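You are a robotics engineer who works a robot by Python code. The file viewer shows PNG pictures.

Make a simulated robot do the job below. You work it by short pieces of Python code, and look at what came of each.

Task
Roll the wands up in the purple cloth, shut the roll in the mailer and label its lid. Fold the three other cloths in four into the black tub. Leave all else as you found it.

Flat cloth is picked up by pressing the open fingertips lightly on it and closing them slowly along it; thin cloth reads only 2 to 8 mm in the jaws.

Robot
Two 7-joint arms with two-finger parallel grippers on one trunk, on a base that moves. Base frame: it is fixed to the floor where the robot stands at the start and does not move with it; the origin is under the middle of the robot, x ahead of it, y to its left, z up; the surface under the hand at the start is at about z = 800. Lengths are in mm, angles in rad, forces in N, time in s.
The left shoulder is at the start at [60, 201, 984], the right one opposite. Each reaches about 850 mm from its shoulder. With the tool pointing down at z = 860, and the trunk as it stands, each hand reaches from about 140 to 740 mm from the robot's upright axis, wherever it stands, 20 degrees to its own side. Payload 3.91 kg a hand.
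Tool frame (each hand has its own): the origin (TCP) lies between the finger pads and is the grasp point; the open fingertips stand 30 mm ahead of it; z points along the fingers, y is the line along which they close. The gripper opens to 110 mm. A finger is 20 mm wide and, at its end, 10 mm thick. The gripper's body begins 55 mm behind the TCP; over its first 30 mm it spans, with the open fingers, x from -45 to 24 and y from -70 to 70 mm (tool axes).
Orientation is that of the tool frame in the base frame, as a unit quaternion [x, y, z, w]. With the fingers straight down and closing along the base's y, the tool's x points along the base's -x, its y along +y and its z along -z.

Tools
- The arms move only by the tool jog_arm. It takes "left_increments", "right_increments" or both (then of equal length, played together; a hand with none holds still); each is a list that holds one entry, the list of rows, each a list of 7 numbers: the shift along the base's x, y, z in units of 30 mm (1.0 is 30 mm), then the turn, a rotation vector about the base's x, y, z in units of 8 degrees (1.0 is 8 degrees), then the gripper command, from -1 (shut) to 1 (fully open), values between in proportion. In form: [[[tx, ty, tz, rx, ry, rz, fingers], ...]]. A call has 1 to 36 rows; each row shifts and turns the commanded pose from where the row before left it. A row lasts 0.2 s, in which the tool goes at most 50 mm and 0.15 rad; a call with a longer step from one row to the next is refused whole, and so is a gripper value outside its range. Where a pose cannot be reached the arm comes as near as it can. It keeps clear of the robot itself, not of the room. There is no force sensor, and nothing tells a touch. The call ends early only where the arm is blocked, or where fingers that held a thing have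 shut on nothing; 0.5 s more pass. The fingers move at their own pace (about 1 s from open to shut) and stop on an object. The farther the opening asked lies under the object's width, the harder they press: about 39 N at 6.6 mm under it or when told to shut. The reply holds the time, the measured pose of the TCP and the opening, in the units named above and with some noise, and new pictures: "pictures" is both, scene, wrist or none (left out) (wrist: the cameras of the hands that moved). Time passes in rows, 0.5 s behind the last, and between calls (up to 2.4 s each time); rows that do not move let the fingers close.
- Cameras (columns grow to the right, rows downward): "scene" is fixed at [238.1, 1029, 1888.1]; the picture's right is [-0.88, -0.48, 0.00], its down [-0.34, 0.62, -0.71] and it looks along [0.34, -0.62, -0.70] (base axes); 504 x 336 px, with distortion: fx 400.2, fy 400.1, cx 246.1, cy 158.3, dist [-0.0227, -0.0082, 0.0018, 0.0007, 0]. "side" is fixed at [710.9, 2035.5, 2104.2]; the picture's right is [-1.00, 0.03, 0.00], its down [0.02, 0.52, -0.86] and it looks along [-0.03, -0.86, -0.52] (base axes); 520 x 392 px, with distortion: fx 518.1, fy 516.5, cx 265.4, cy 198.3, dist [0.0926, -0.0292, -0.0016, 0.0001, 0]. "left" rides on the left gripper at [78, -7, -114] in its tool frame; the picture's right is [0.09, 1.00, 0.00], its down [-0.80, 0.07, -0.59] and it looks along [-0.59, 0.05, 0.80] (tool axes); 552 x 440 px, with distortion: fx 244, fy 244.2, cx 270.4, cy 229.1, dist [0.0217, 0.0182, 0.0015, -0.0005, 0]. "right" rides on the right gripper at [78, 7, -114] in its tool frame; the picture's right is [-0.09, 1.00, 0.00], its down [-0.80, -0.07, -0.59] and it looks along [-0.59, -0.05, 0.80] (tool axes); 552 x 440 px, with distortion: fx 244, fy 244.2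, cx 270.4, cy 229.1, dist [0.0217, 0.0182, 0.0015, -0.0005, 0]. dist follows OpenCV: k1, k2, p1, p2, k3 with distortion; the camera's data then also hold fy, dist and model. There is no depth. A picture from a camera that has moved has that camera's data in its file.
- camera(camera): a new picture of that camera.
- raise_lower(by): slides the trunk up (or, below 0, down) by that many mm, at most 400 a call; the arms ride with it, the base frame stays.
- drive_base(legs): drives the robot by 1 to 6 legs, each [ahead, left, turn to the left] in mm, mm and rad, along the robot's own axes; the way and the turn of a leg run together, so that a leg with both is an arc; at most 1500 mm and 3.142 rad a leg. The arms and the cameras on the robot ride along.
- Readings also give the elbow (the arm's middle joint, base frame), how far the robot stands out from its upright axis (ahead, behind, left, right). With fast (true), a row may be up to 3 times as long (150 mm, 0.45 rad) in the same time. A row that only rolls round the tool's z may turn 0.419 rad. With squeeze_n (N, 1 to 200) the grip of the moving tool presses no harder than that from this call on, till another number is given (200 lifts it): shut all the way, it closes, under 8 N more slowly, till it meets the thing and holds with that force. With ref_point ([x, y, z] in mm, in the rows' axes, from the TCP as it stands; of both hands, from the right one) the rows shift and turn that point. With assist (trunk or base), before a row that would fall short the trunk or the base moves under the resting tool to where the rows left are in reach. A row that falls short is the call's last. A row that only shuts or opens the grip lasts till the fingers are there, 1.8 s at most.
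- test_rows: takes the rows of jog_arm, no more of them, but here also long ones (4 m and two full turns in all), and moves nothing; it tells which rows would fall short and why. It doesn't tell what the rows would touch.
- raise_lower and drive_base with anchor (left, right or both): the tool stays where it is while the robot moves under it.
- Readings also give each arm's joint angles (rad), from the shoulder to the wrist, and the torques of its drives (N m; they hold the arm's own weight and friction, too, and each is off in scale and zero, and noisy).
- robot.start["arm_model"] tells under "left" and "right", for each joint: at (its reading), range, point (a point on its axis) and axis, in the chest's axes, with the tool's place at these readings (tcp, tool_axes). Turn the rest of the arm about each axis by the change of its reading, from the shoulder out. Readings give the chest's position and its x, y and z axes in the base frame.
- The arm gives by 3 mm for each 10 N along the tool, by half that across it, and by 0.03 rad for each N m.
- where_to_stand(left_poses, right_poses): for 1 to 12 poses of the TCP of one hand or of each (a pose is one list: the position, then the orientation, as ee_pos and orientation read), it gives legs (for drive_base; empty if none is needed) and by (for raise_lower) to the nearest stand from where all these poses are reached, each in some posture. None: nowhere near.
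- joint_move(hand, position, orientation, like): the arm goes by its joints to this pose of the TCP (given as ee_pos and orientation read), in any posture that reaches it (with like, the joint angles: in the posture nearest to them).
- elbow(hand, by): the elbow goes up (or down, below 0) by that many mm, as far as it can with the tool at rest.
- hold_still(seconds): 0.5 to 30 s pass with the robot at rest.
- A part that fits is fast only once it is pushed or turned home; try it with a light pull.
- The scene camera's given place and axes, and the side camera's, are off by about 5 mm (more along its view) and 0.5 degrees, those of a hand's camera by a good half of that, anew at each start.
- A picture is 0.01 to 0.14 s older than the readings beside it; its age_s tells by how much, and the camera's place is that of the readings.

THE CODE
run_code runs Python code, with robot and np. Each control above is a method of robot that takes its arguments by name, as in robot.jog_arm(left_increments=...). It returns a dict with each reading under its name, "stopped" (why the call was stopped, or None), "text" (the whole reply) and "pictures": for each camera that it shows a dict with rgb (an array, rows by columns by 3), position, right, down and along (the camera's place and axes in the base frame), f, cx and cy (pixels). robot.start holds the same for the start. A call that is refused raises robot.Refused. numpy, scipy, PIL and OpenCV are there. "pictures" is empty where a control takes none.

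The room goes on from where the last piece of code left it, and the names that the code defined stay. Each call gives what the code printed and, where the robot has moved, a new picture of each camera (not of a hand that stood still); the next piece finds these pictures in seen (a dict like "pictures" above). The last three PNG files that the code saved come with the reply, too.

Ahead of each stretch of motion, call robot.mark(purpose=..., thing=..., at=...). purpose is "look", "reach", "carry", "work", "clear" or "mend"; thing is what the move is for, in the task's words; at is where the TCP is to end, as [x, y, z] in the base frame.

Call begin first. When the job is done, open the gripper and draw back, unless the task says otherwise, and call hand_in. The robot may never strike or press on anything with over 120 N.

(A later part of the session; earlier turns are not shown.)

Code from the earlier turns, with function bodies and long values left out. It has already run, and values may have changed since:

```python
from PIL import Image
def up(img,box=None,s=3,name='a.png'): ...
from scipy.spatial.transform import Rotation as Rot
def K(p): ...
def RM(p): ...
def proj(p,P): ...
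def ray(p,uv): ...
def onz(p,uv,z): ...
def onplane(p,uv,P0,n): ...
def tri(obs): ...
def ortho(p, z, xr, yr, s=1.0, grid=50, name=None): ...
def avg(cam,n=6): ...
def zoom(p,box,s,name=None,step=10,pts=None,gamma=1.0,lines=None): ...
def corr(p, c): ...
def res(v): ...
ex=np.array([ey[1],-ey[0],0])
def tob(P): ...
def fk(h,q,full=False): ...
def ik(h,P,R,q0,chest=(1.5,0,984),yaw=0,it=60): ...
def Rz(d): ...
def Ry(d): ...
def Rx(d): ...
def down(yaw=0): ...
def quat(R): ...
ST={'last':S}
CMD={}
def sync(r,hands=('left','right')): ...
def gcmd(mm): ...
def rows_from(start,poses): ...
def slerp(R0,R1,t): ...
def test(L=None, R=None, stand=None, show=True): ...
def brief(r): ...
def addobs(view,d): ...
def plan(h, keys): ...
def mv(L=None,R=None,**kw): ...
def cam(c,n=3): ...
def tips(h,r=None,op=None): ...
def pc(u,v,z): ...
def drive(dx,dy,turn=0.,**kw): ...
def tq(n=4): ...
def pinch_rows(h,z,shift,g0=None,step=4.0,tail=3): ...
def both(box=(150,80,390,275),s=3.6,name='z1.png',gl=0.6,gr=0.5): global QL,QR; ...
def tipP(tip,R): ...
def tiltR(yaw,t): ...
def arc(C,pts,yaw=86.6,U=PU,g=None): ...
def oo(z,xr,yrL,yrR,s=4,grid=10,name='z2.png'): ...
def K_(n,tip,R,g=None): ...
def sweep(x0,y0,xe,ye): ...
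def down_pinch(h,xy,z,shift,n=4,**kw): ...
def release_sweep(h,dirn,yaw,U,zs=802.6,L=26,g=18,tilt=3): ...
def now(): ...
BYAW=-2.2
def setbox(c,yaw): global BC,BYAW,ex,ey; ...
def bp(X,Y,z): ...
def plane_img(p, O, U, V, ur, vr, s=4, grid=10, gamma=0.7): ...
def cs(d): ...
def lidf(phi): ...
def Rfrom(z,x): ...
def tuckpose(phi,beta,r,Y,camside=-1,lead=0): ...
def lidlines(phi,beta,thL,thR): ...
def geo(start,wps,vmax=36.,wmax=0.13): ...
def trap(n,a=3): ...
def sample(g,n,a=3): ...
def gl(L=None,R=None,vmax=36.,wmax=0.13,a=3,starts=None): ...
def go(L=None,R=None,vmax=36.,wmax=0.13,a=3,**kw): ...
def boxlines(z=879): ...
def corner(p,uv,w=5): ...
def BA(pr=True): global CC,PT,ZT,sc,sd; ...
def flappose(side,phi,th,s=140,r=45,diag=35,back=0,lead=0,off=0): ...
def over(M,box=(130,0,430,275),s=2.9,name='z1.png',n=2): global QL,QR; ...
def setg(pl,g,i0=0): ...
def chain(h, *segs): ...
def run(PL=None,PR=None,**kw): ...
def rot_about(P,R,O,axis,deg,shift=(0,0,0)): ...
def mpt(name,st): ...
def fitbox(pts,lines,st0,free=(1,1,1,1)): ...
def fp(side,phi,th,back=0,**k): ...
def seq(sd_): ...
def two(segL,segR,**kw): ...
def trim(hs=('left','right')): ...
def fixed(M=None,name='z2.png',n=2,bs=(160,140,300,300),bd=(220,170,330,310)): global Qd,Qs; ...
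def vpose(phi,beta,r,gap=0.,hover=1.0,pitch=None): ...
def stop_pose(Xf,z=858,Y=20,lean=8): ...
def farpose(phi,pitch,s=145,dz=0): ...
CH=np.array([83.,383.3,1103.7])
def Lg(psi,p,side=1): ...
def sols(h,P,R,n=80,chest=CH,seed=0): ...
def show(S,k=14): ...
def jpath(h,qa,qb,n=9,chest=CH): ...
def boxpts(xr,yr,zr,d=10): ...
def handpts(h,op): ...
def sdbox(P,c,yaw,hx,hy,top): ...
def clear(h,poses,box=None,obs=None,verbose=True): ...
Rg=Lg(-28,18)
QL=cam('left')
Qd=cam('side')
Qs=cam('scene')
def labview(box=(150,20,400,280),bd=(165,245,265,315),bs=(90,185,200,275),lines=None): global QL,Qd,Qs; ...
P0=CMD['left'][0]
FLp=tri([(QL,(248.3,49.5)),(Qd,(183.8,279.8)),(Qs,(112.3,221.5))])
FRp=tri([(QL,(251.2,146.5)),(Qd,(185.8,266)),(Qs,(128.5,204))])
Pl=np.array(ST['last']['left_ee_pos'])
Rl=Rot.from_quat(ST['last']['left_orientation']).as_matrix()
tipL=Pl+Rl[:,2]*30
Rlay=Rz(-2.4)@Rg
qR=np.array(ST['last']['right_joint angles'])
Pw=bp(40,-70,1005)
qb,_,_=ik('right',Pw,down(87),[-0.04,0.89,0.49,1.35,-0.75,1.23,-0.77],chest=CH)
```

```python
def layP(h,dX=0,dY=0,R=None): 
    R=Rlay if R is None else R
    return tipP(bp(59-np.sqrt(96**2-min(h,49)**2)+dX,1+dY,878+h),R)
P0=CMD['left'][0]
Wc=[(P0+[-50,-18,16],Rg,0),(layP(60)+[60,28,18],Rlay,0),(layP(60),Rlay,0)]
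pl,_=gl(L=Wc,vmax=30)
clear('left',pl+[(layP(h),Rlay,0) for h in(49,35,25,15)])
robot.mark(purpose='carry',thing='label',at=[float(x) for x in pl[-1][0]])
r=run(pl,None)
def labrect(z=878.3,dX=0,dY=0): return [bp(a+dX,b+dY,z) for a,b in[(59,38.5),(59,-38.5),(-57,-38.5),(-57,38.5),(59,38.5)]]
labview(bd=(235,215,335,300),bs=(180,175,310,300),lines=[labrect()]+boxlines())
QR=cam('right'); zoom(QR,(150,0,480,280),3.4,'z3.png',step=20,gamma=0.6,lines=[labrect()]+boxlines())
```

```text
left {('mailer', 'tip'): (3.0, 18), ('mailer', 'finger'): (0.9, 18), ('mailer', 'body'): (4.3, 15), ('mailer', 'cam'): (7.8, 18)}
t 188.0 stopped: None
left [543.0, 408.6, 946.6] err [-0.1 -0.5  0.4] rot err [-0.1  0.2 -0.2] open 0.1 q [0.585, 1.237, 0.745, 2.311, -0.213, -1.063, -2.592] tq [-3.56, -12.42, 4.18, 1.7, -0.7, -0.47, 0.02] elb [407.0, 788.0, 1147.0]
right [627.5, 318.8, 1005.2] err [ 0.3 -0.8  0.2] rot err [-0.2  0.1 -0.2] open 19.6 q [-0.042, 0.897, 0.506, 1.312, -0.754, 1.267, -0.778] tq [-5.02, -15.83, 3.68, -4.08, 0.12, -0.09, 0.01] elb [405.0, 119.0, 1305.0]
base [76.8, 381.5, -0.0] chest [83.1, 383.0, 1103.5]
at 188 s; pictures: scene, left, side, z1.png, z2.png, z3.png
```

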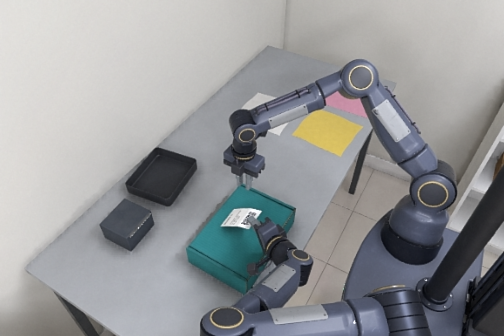

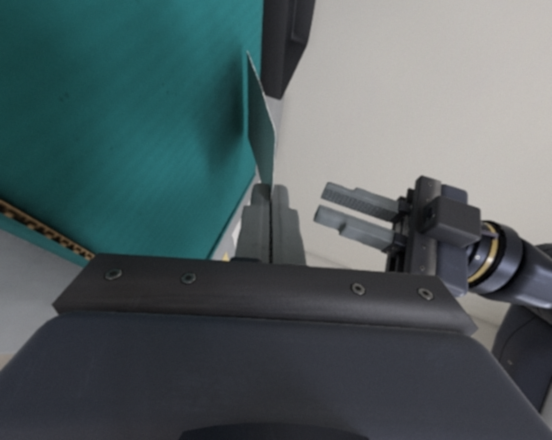

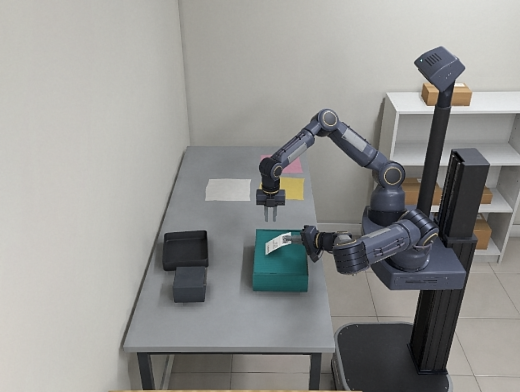

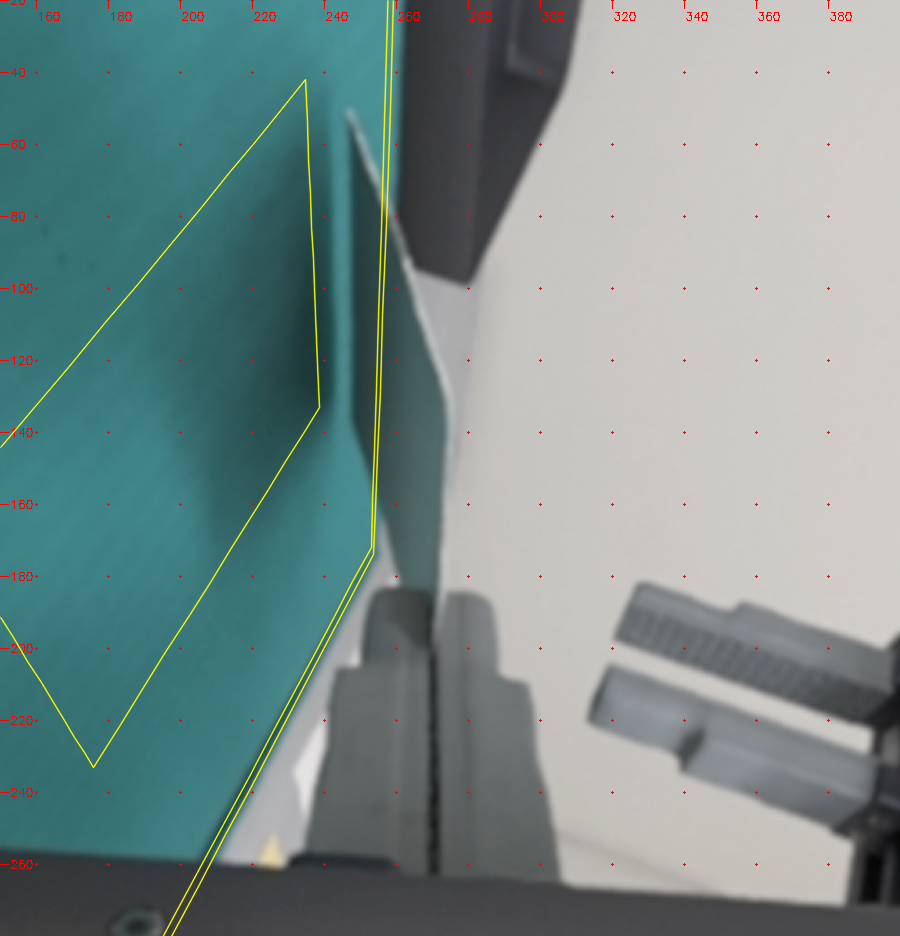

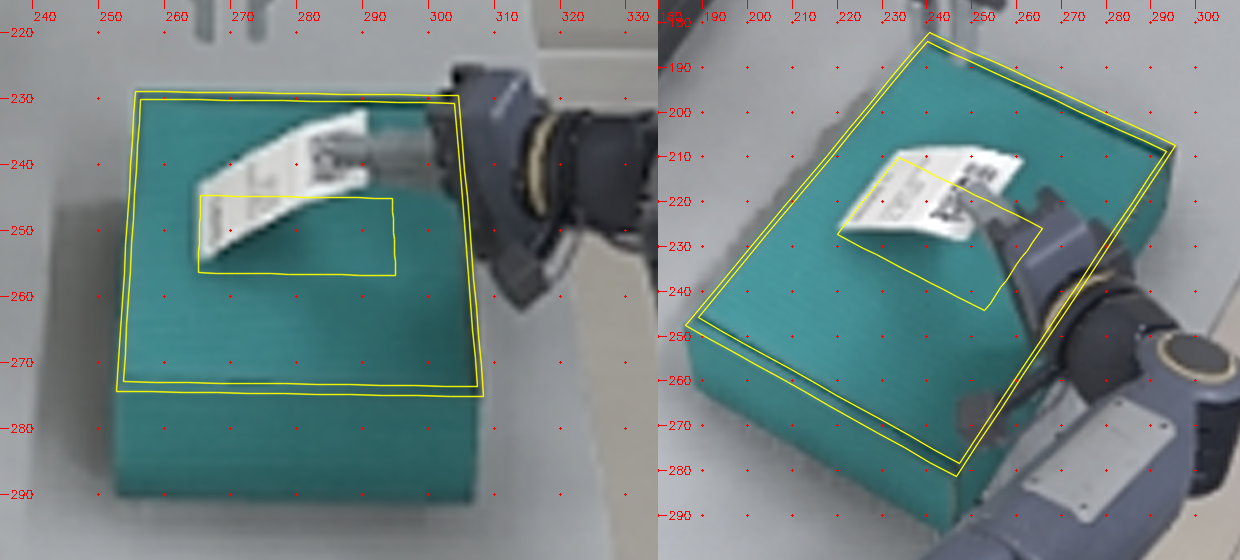

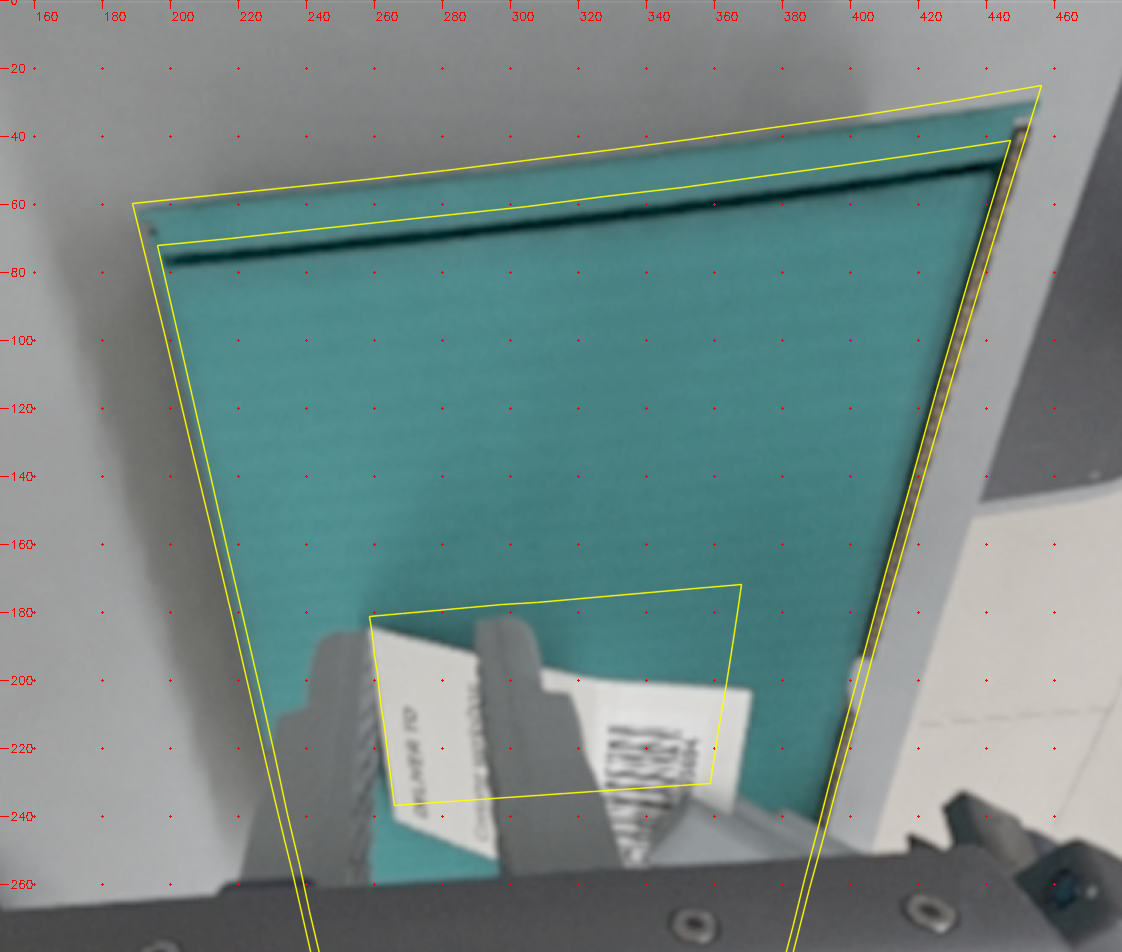

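```python
Wl=[(layP(h,-3),Rlay,0) for h in(49,35,25,16)]
Rp=down(90+BYAW)
Wr=[(tipP(bp(38,-25,945),Rp),Rp,0),(tipP(bp(37,0,900),Rp),Rp,0)]
pl,_=gl(L=Wl,vmax=9); _,pr=gl(R=Wr,vmax=20)
print(len(pl),len(pr)); clear('left',pl)
robot.mark(purpose='carry',thing='label',at=[float(x) for x in pl[-1][0]])
r=run(pl,pr)
labview(bd=(235,215,335,300),bs=(180,175,310,300),lines=[labrect(dX=-3)])
QR=cam('right'); zoom(QR,(150,0,480,280),3.4,'z3.png',step=20,gamma=0.6,lines=[labrect(dX=-3)]+boxlines())
```

```text
9 9
left {('mailer', 'tip'): (4.0, 8), ('mailer', 'finger'): (1.9, 8), ('mailer', 'body'): (7.3, 2), ('mailer', 'cam'): (9.3, 8)}
t 190.1 stopped: None
left [527.9, 409.7, 902.8] err [-0.2 -0.3  0.6] rot err [-0.1  0.2 -0.2] open 0.1 q [0.616, 1.37, 0.641, 2.288, -0.367, -1.124, -2.597] tq [-3.04, -12.3, 3.68, 2.44, -0.7, -0.67, 0.02] elb [411.0, 787.0, 1100.0]
right [628.4, 389.7, 929.9] err [ 0.3  0.1 -0.1] rot err [ 0.   0.2 -0. ] open 0.0 q [-0.157, 1.103, 0.449, 1.241, -0.805, 1.155, -0.66] tq [-5.45, -17.1, 3.27, -4.04, 0.04, -0.18, 0.03] elb [439.0, 174.0, 1262.0]
base [76.8, 381.5, -0.0] chest [83.1, 383.3, 1102.7]
at 190 s; pictures: scene, right, left, side, z1.png, z2.png, z3.png
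```

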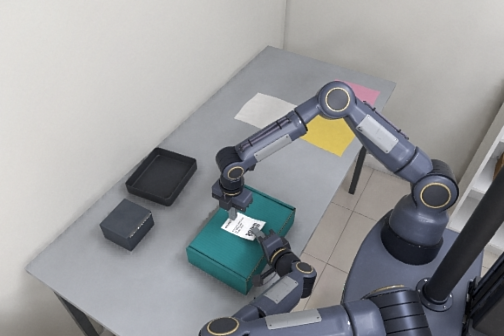

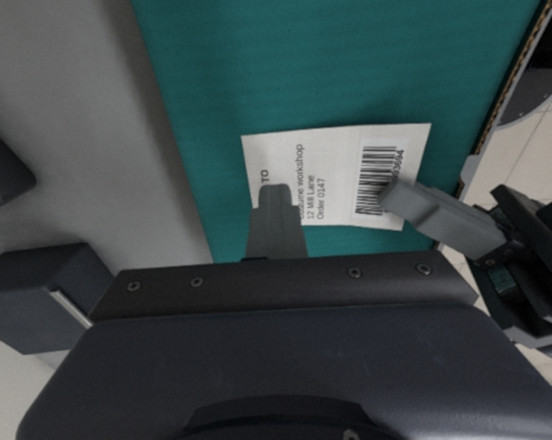

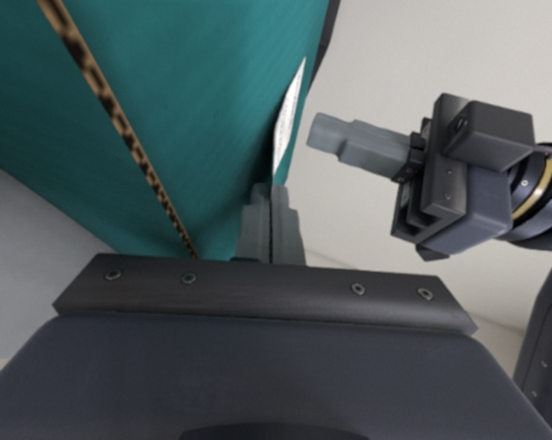

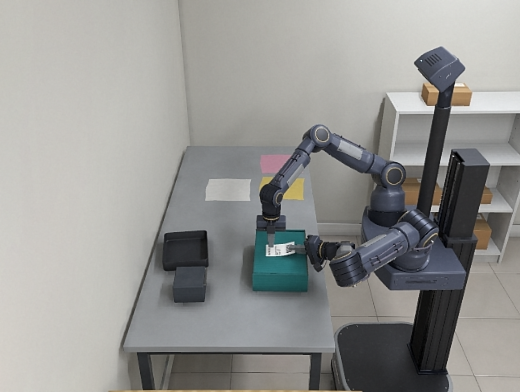

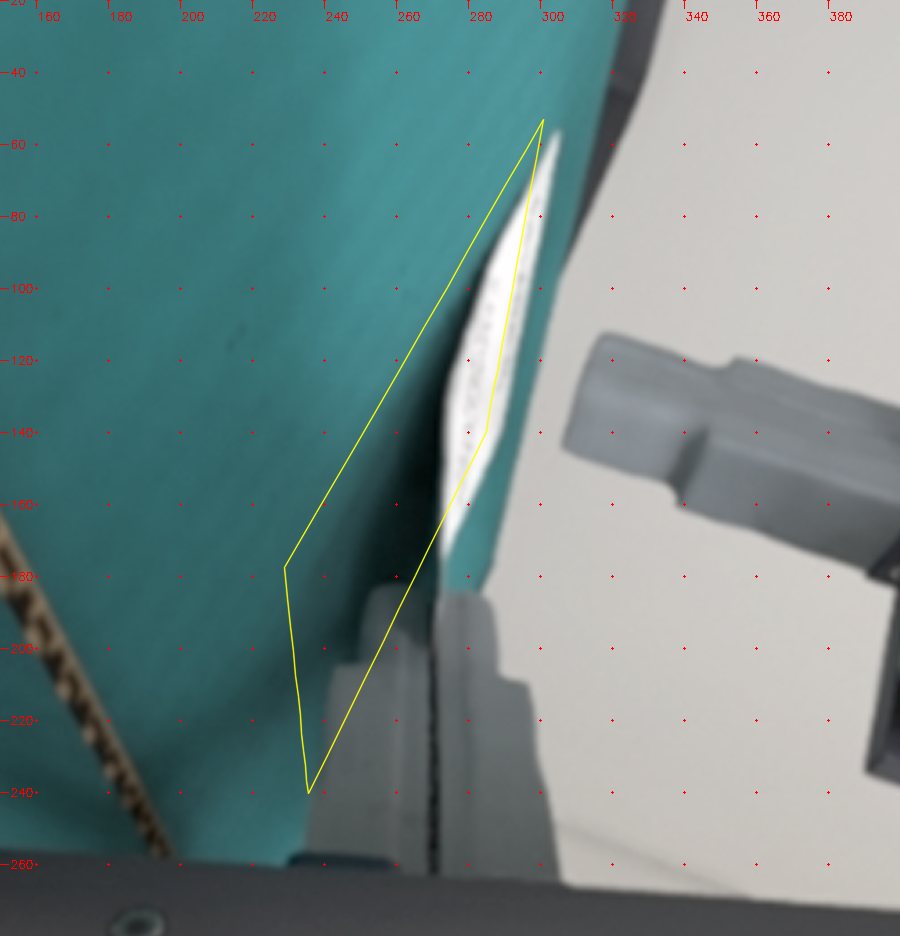

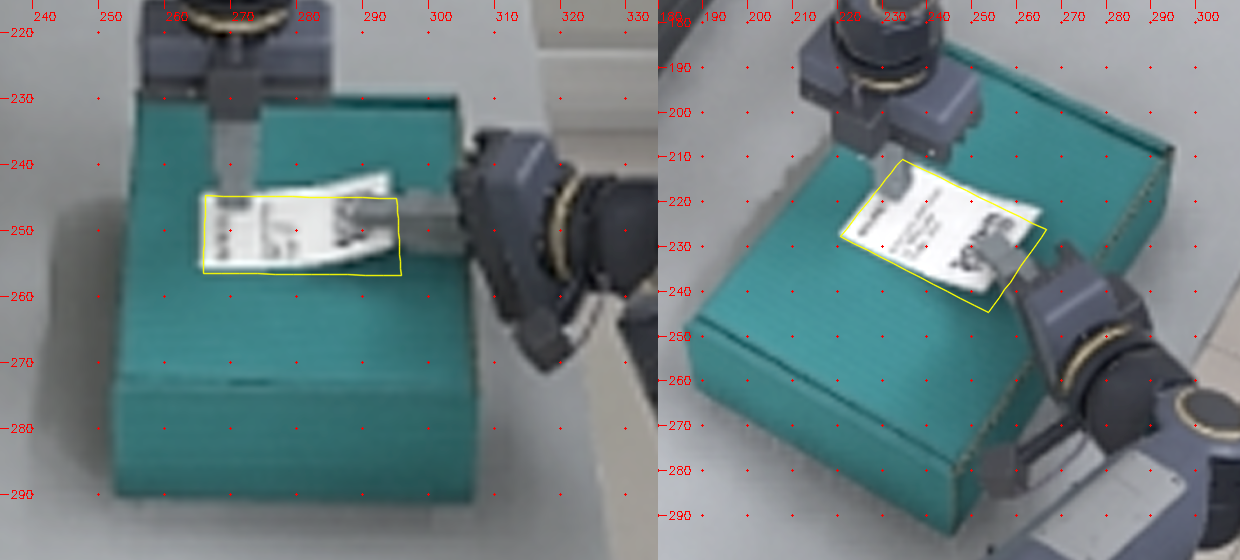

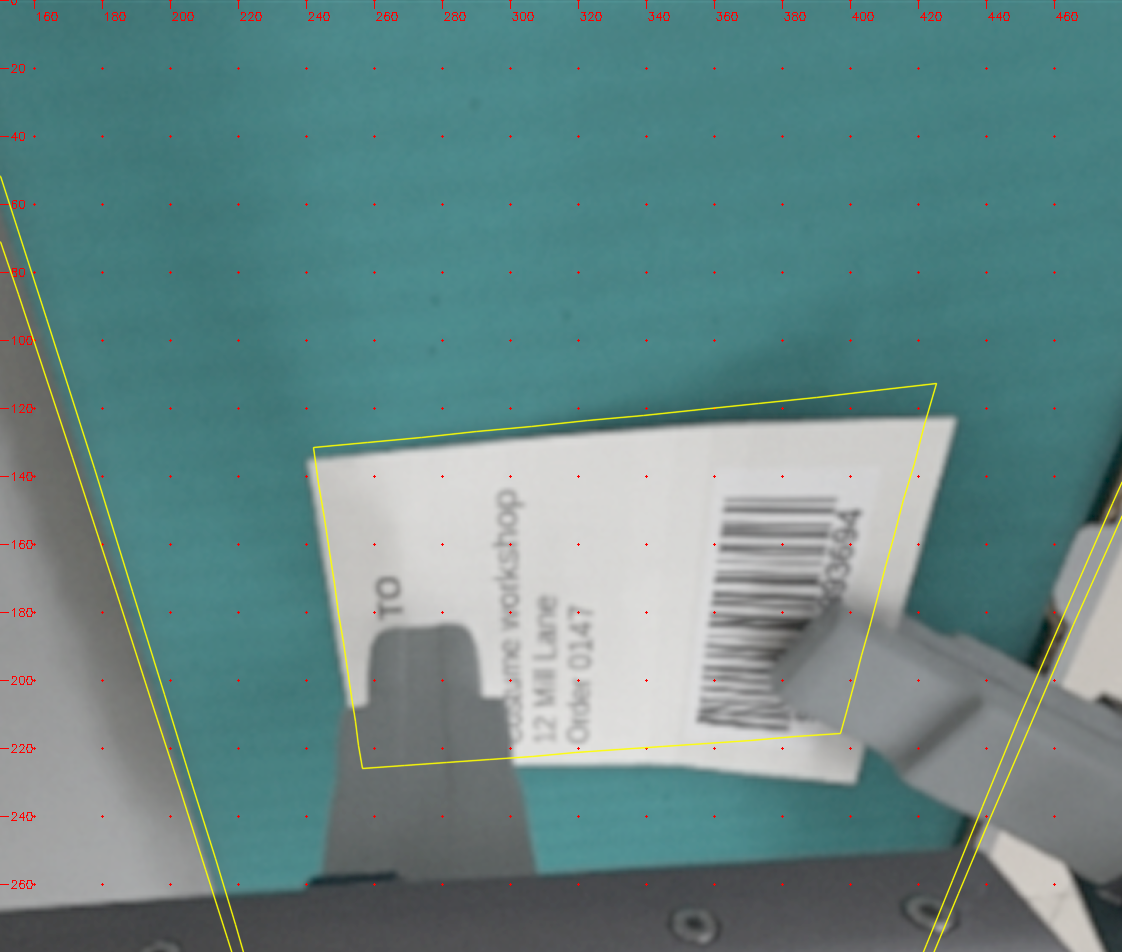

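```python
pr=plan('right',[(3,tipP(bp(38,0,883),Rp),Rp,0),(2,tipP(bp(38,0,876.5),Rp),Rp,0)])
robot.mark(purpose='work',thing='label',at=[float(x) for x in pr[-1][0]])
r=run(None,pr)
QL=cam('left'); QR=cam('right')
Image.fromarray(np.hstack([zoom(QL,(170,20,400,280),3.4,step=20,gamma=0.8),zoom(QR,(200,20,490,280),3.4,step=20,gamma=0.6)])).save('z1.png')
```

```text
t 191.3 stopped: None
left [527.9, 409.7, 902.7] err [-0.2 -0.3  0.5] rot err [-0.1  0.3 -0.2] open 0.1 q [0.618, 1.372, 0.641, 2.286, -0.368, -1.122, -2.595] tq [-3.49, -11.91, 3.77, 2.74, -0.76, -0.23, 0.02] elb [410.0, 787.0, 1100.1]
right [629.4, 389.3, 910.7] err [ 0.3 -0.3  4.2] rot err [-0.  -0.2 -0. ] open 0.0 q [-0.152, 1.136, 0.433, 1.241, -0.819, 1.119, -0.656] tq [-4.33, -12.84, 2.09, -2.69, -0.01, -0.7, 0.05] elb [444.0, 176.0, 1253.0]
base [76.8, 381.5, -0.0] chest [82.6, 383.1, 1102.9]
at 191 s; pictures: scene, right, side, z1.png
```

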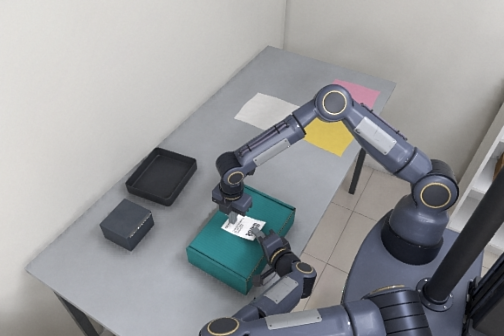

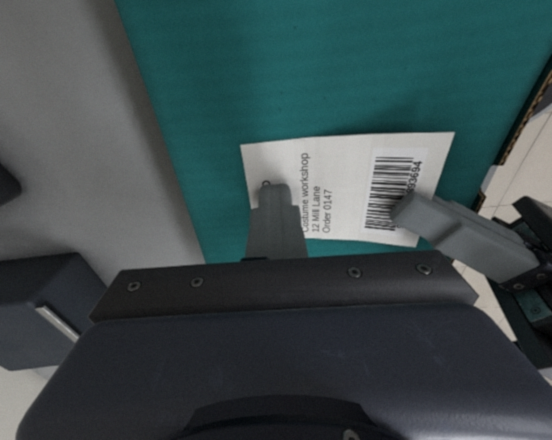

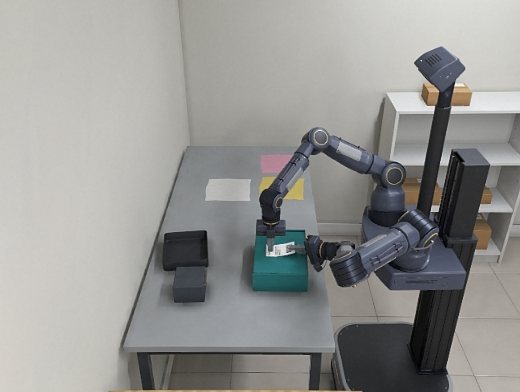

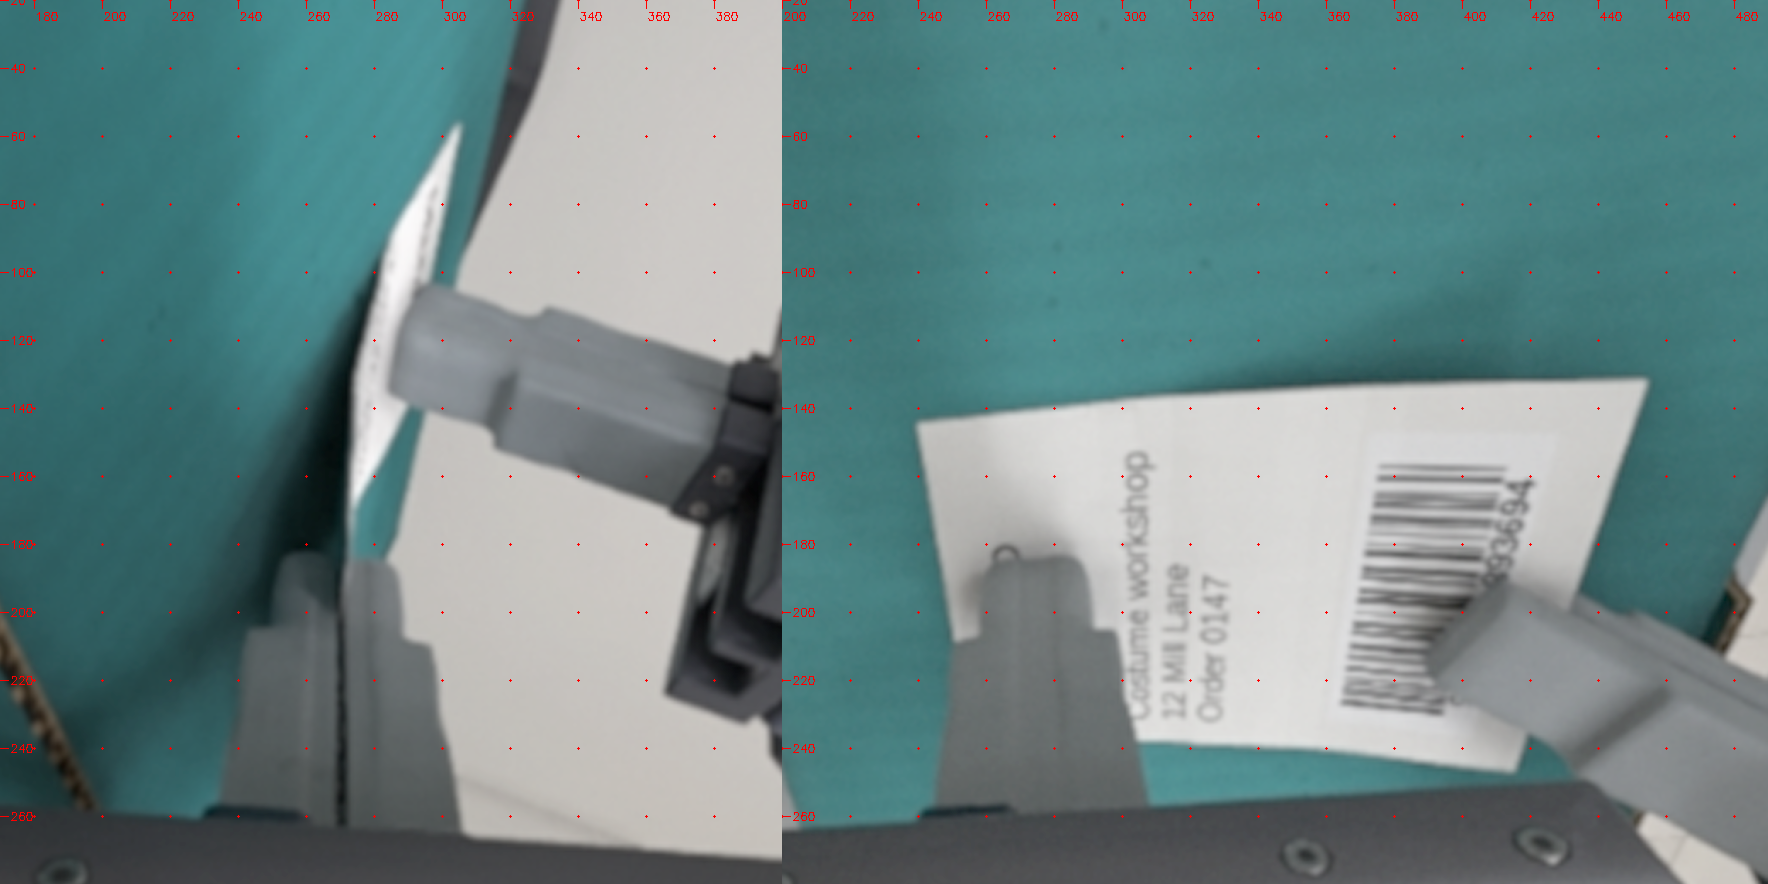

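```python
P0=CMD['left'][0].copy()
pl=plan('left',[(1,P0+[0,0,0.01],None,15),(2,P0+ex*2+[0,0,6.5],None,15),(1,P0+ex*1.5+[0,0,7],None,15),(3,P0-ex*28+[0,6,9],None,15),(3,P0-ex*55+[0,35,35],None,18)])
clear('left',[(p,R,15 if i>1 else 3) for i,(p,R,g) in enumerate(pl)])
run(pl,None,dry=True)
qL=np.array(ST['last']['left_joint angles'])
qa,_,_=ik('left',pl[-1][0],pl[-1][1],qL,chest=CH); print(qa.round(2))
PLr=np.array([465,590,990.]); qb,e1,e2=ik('left',PLr,down(-97),[0.4,0.9,0.4,2.0,-0.6,1.3,-1.0],chest=CH); print(qb.round(2),e1,e2)
jpath('left',qa,qb)
```

```text
left {('mailer', 'tip'): (2.6, 0), ('mailer', 'finger'): (0.5, 0), ('mailer', 'body'): (8.5, 1), ('mailer', 'cam'): (9.3, 0)}
left rows 10 max step 21.4 0.0
every row is in reach
[ 0.74  1.26  0.62  2.52 -0.42 -1.2  -2.62]
[ 0.42  0.41  0.6   2.06 -0.73  0.95 -1.05] 0.0008296900331032406 8.249831979702975e-05
0.0 [473. 448. 937.] z [ 0.82 -0.5  -0.27] x [ 0.48  0.86 -0.14] elb [ 380.  824. 1127.] wr [305. 551. 993.] dev 0.0
0.12 [474. 426. 935.] z [ 0.7  -0.64 -0.31] x [ 0.6   0.77 -0.24] elb [ 378.  818. 1164.] wr [331. 558. 999.] dev 22.0
0.25 [471. 416. 929.] z [ 0.56 -0.73 -0.4 ] x [ 0.66  0.68 -0.32] elb [ 373.  811. 1201.] wr [ 357.  565. 1010.] dev 33.0
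0.38 [468. 418. 922.] z [ 0.42 -0.75 -0.51] x [ 0.67  0.64 -0.39] elb [ 364.  802. 1237.] wr [ 382.  572. 1027.] dev 34.0
0.5 [465. 434. 917.] z [ 0.29 -0.7  -0.65] x [ 0.63  0.65 -0.42] elb [ 351.  792. 1271.] wr [ 406.  578. 1050.] dev 26.0
0.62 [465. 462. 918.] z [ 0.18 -0.59 -0.78] x [ 0.56  0.72 -0.41] elb [ 334.  780. 1302.] wr [ 427.  583. 1079.] dev 24.0
0.75 [466. 499. 928.] z [ 0.1  -0.43 -0.9 ] x [ 0.45  0.83 -0.34] elb [ 313.  768. 1330.] wr [ 445.  587. 1113.] dev 27.0
0.88 [467. 544. 952.] z [ 0.04 -0.22 -0.97] x [ 0.3   0.93 -0.2 ] elb [ 290.  755. 1356.] wr [ 458.  589. 1152.] dev 19.0
1.0 [465. 590. 990.] z [ 0.  0. -1.] x [ 0.12  0.99 -0.  ] elb [ 263.  743. 1377.] wr [ 465.  590. 1195.] dev 0.0
at 191 s; pictures: scene, side
```

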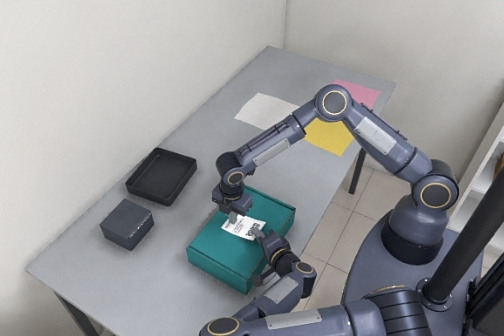

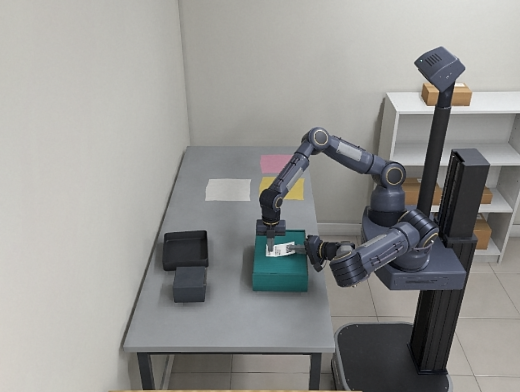

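```python
pl=plan('left',[(1,P0+[0,0,0.01],None,15),(2,P0+ex*2+[0,0,6.5],None,15),(1,P0+ex*1.5+[0,0,7],None,15),(3,P0-ex*28+[0,6,9],None,15),(4,P0-ex*48+[0,55,68],None,36)])
robot.mark(purpose='clear',thing='label',at=[float(x) for x in pl[-1][0]])
r=run(pl,None)
QL=cam('left'); QR=cam('right')
Image.fromarray(np.hstack([zoom(QL,(100,20,400,280),3.4,step=20,gamma=0.8),zoom(QR,(200,20,490,280),3.4,step=20,gamma=0.6)])).save('z1.png')
```

```text
t 194.5 stopped: None
left [480.0, 466.9, 970.3] err [-0.1 -0.7  0.1] rot err [ 0.1  0.1 -0.3] open 36.1 q [0.798, 1.079, 0.721, 2.562, -0.346, -1.077, -2.55] tq [-2.74, -11.42, 2.88, 1.88, -0.71, -0.69, -0.02] elb [348.0, 839.0, 1181.0]
right [629.5, 389.4, 910.7] err [ 0.4 -0.2  4.2] rot err [ 0.  0. -0.] open 0.0 q [-0.152, 1.138, 0.433, 1.237, -0.819, 1.119, -0.656] tq [-4.17, -14.05, 2.3, -2.76, -0.05, -0.66, 0.01] elb [444.0, 176.0, 1253.0]
base [76.8, 381.5, -0.0] chest [82.2, 383.3, 1103.5]
at 194 s; pictures: scene, left, side
```

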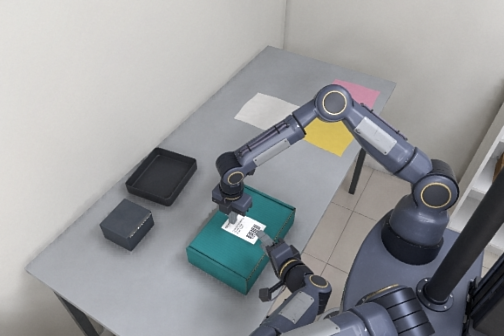

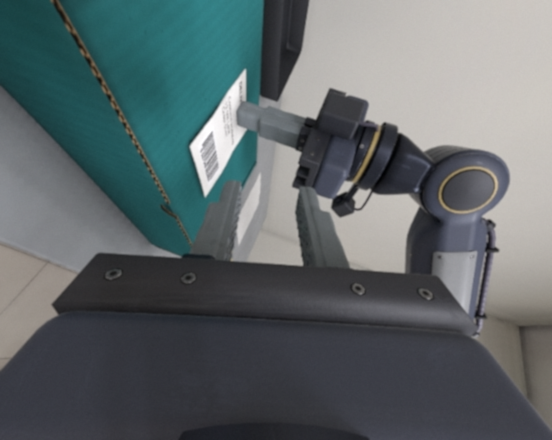

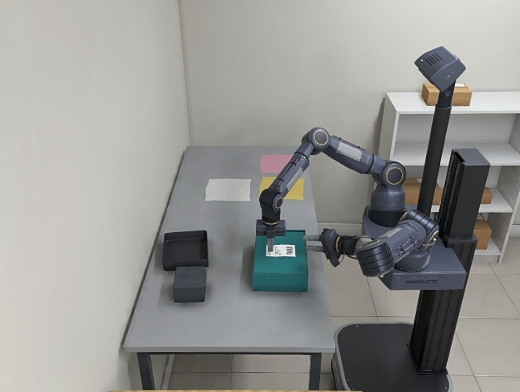

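```python
qL=np.array(ST['last']['left_joint angles'])
PLr=np.array([470,580,990.]); qb,e1,e2=ik('left',PLr,down(-97),[0.55,0.6,0.8,2.0,-0.9,1.2,-1.0],chest=CH); print(qb.round(2),e1,e2)
jpath('left',qL,qb,n=5)
robot.mark(purpose='clear',thing='label',at=[float(x) for x in PLr])
r=robot.joint_move(hand='left',position=[float(x) for x in PLr],orientation=[float(x) for x in Rot.from_matrix(down(-97)).as_quat()],like=[float(x) for x in qb])
CMD['left']=[PLr.copy(),down(-97),36.]; brief(r)
QR=cam('right')
print([tob(onz(QR,uv,z)) for uv,z in[((240,143.5),881),]])
zoom(QR,(200,20,490,280),3.4,'z1.png',step=20,gamma=0.6,lines=[[bp(a,b,880.4+(a-38)*0.037) for a,b in[(57,39),(57,-37),(-59,-37),(-59,39),(57,39)]]])
```

```text
[ 0.59  0.51  0.86  2.04 -0.86  1.05 -0.91] 0.014184189670904937 0.004749262598299299
0.0 [480. 467. 972.] z [ 0.82 -0.51 -0.27] x [ 0.49  0.86 -0.14] elb [ 349.  840. 1181.] wr [ 312.  571. 1028.] dev 0.0
0.25 [473. 423. 968.] z [ 0.55 -0.75 -0.37] x [ 0.66  0.66 -0.36] elb [ 341.  827. 1229.] wr [ 361.  576. 1045.] dev 45.0
0.5 [461. 429. 952.] z [ 0.27 -0.74 -0.62] x [ 0.62  0.62 -0.48] elb [ 327.  811. 1274.] wr [ 407.  581. 1079.] dev 47.0
0.75 [461. 488. 948.] z [ 0.08 -0.46 -0.88] x [ 0.44  0.81 -0.38] elb [ 306.  792. 1315.] wr [ 445.  582. 1130.] dev 32.0
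1.0 [470. 580. 990.] z [-0. -0. -1.] x [ 0.12  0.99 -0.  ] elb [ 279.  772. 1350.] wr [ 470.  580. 1195.] dev 0.0
t 197.7 stopped: None
left [470.2, 579.8, 990.5] err [ 0.2 -0.2  0.5] rot err [0.  0.2 0.1] open 36.1 q [0.555, 0.489, 0.822, 2.04, -0.838, 1.035, -0.925] tq [-2.51, -11.72, 3.09, -3.56, 0.03, -0.08, -0.04] elb [275.0, 765.0, 1356.0]
right [629.5, 389.4, 910.7] err [ 0.4 -0.2  4.2] rot err [ 0.  0. -0.] open 0.0 q [-0.152, 1.138, 0.431, 1.237, -0.819, 1.117, -0.656] tq [-4.1, -13.73, 2.1, -2.57, -0.03, -0.62, 0.04] elb [444.0, 176.0, 1253.0]
base [76.8, 381.5, -0.0] chest [82.2, 383.2, 1103.7]
[array([ 56.5, -37.7, 881. ])]
at 198 s; pictures: scene, left, side, z1.png
```

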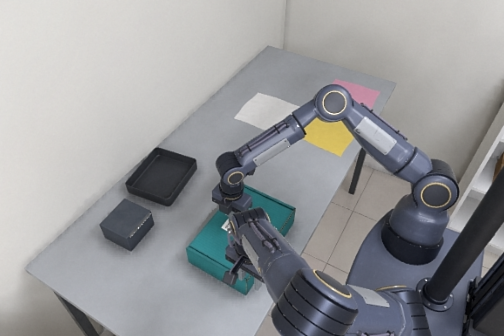

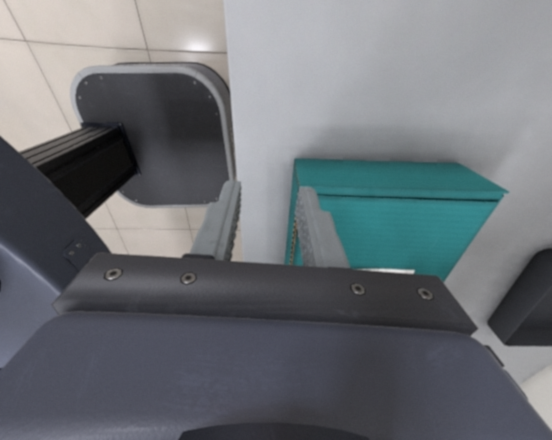

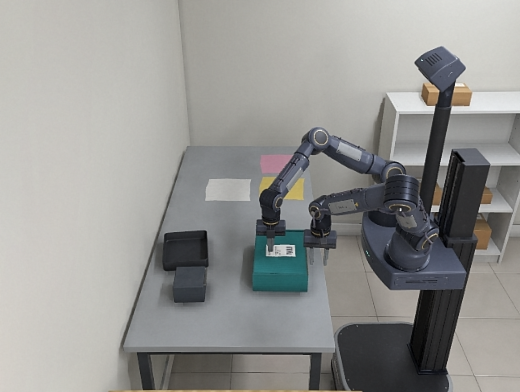

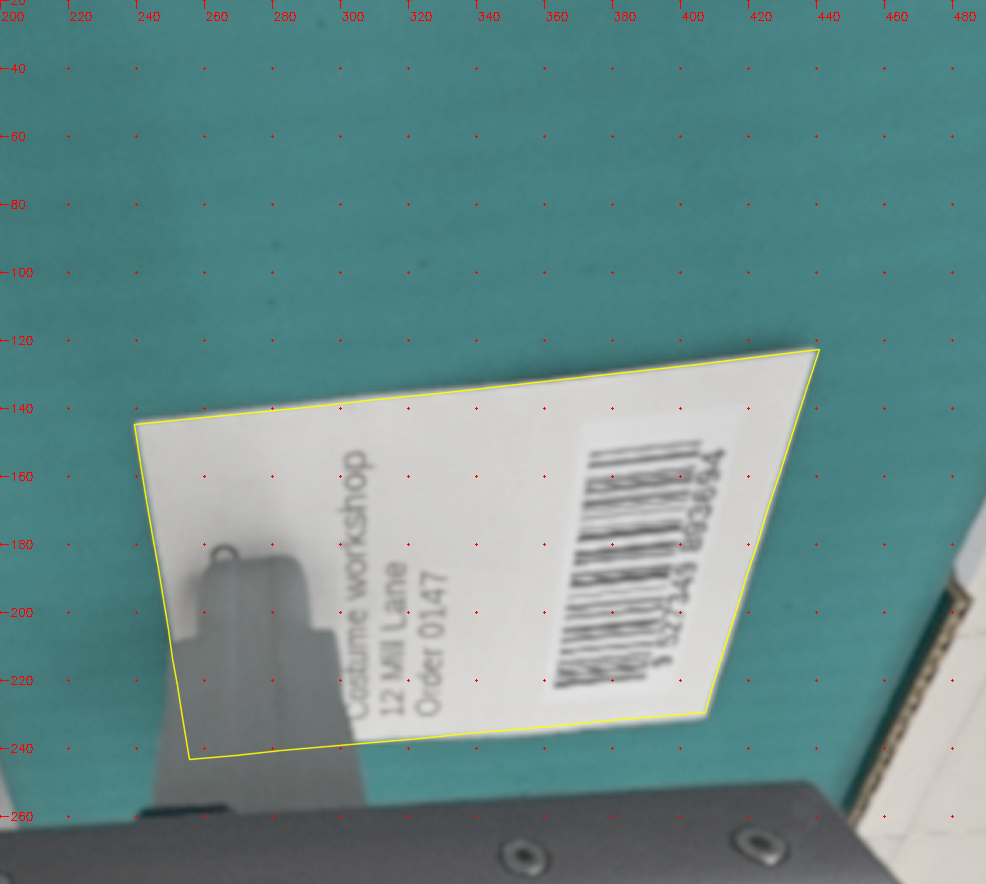

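```python
def zl(X): return 880.7+(X-38)*0.037
def dabs(frm,pts,od=4.3):
    out=[]; a=np.array(frm,float)
    for b in pts:
        b=np.array(b,float); f=lambda q,dz:(tipP(bp(q[0],q[1],zl(q[0])+dz),Rp),Rp,0)
        d=np.linalg.norm(b-a); n=max(1,int(d/28))
        out+=[f(a,4)]+[f(a+(b-a)*(i+1)/(n+1),10) for i in range(n)]+[f(b,5),f(b,-od+1),f(b,-od)]
        a=b
    return out
pr=dabs((38,0),[(-1,1),(-40,1)])
robot.mark(purpose='work',thing='label',at=[float(x) for x in pr[-1][0]])
r=run(None,pr)
QR=cam('right')
zoom(QR,(100,20,420,280),3.6,'z1.png',step=20,gamma=0.6)
```

```text
t 199.8 stopped: None
left [469.8, 579.7, 990.4] err [-0.2 -0.3  0.4] rot err [0.  0.2 0. ] open 36.1 q [0.555, 0.487, 0.822, 2.04, -0.836, 1.035, -0.927] tq [-3.26, -11.37, 2.56, -3.66, -0.07, -0.11, 0.05] elb [275.0, 765.0, 1356.0]
right [551.3, 394.6, 908.8] err [ 0.  -0.3  5.3] rot err [-0.  -0.2 -0. ] open 0.0 q [-0.175, 1.016, 0.426, 1.567, -0.855, 0.977, -0.449] tq [-3.43, -10.14, 1.41, -2.31, 0.01, -0.64, 0.0] elb [423.0, 167.0, 1288.0]
base [76.8, 381.5, -0.0] chest [82.1, 383.1, 1103.6]
at 200 s; pictures: scene, right, side, z1.png
```

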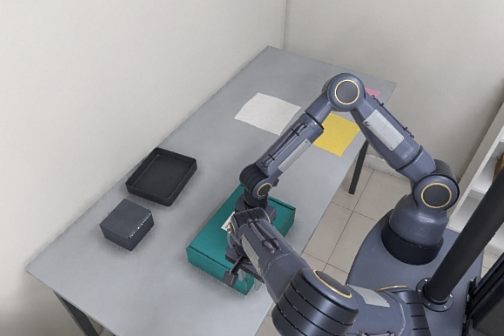

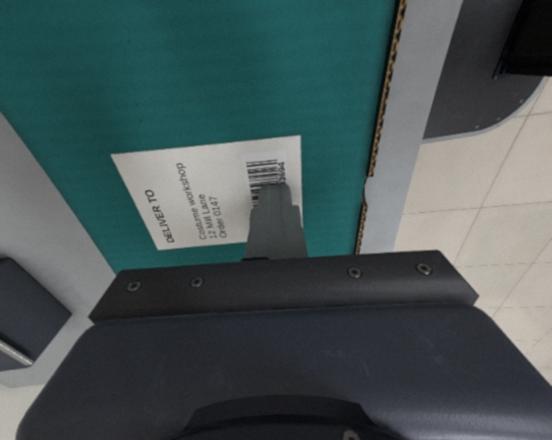

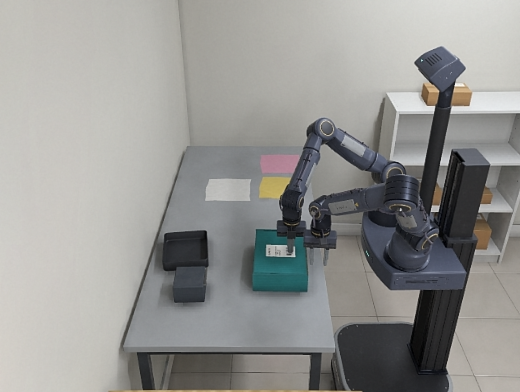

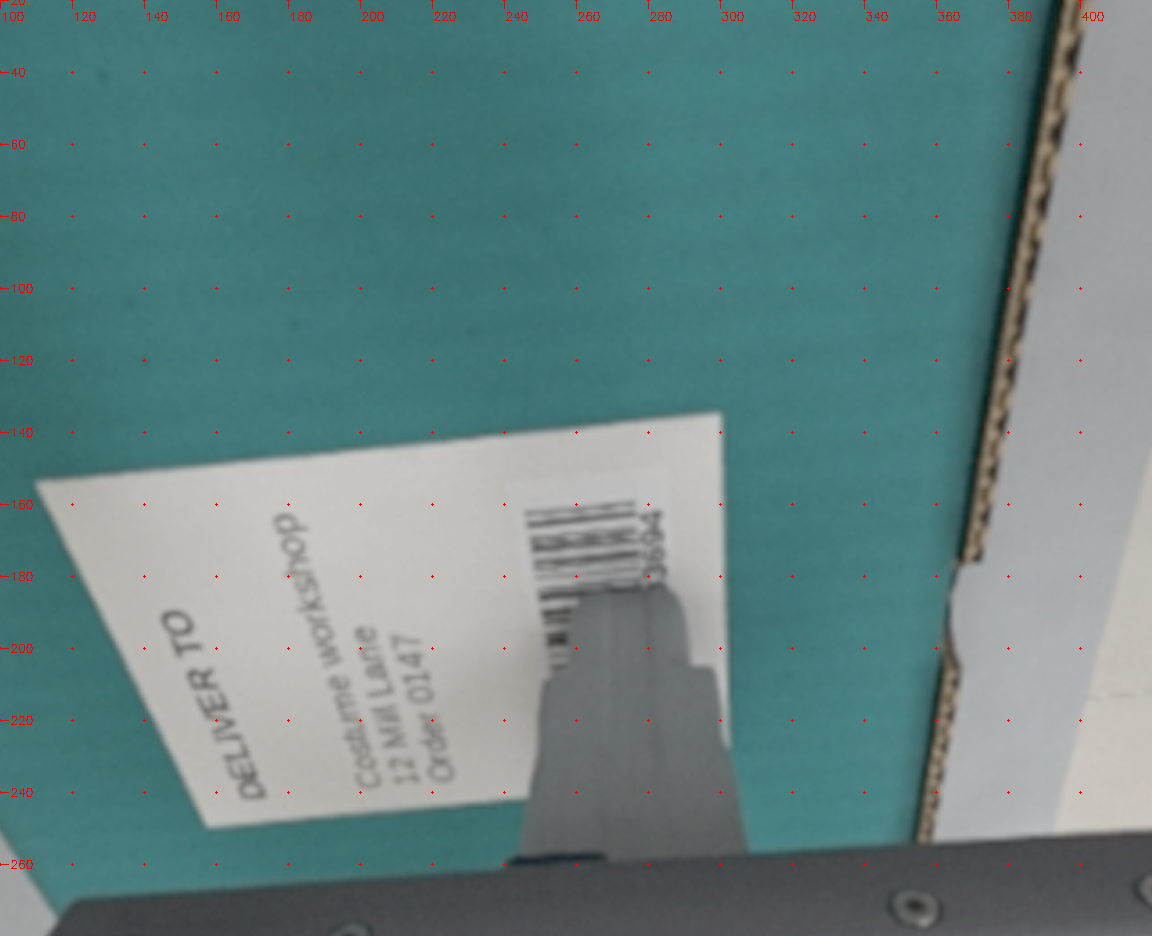

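```python
def zl(X): return 880.7+(X-38)*0.024
pr=dabs((-40,1),[(-46,27),(-1,27),(44,27),(44,-25),(-1,-25),(-46,-25)],od=4.0)
robot.mark(purpose='work',thing='label',at=[float(x) for x in pr[-1][0]])
print(len(pr))
r=run(None,pr)
PRr=np.array([462,305,990.])
robot.mark(purpose='clear',thing='label',at=[float(x) for x in PRr])
P0=CMD['right'][0]
r=go(R=[(P0+[-2,-2,22],Rp,5),(P0+[-35,-28,62],down(85),25),(PRr,down(83.1),36)],vmax=30)
QR=cam('right'); QL=cam('left'); Qd=cam('side'); Qs=cam('scene')
Image.fromarray(np.hstack([zoom(QR,(0,60,380,300),3,step=20,gamma=0.6),zoom(Qd,(240,215,330,305),8,gamma=0.8)])).save('z1.png')
```

```text
30
t 206.0 stopped: None
left [469.8, 579.5, 990.1] err [-0.2 -0.5  0.1] rot err [0.  0.2 0. ] open 36.1 q [0.555, 0.489, 0.822, 2.04, -0.838, 1.035, -0.927] tq [-3.03, -11.1, 2.67, -3.95, -0.09, -0.06, 0.07] elb [275.0, 765.0, 1356.0]
right [543.7, 368.5, 908.6] err [-0.1 -0.8  3.9] rot err [-0.  -0.2 -0. ] open 0.0 q [-0.12, 0.967, 0.429, 1.644, -0.873, 0.949, -0.456] tq [-3.03, -11.66, 2.1, -1.5, 0.11, -0.5, 0.01] elb [417.0, 147.0, 1296.0]
base [76.8, 381.5, -0.0] chest [82.1, 383.0, 1103.7]
t 208.5 stopped: None
left [470.2, 579.5, 990.0] err [ 0.2 -0.5  0. ] rot err [0.  0.2 0. ] open 36.1 q [0.555, 0.489, 0.822, 2.04, -0.836, 1.035, -0.927] tq [-2.85, -12.2, 2.82, -3.64, 0.0, -0.09, 0.02] elb [275.0, 765.0, 1355.0]
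right [462.1, 304.9, 989.8] err [ 0.1 -0.1 -0.2] rot err [0.1 0.2 0.3] open 35.5 q [-0.017, 0.569, 0.517, 1.99, -0.719, 0.967, -0.45] tq [-3.44, -10.29, 2.58, -3.1, 0.05, -0.16, 0.07] elb [323.0, 87.0, 1372.0]
base [76.8, 381.5, -0.0] chest [82.4, 383.0, 1103.4]
at 209 s; pictures: scene, right, side, z1.png
```

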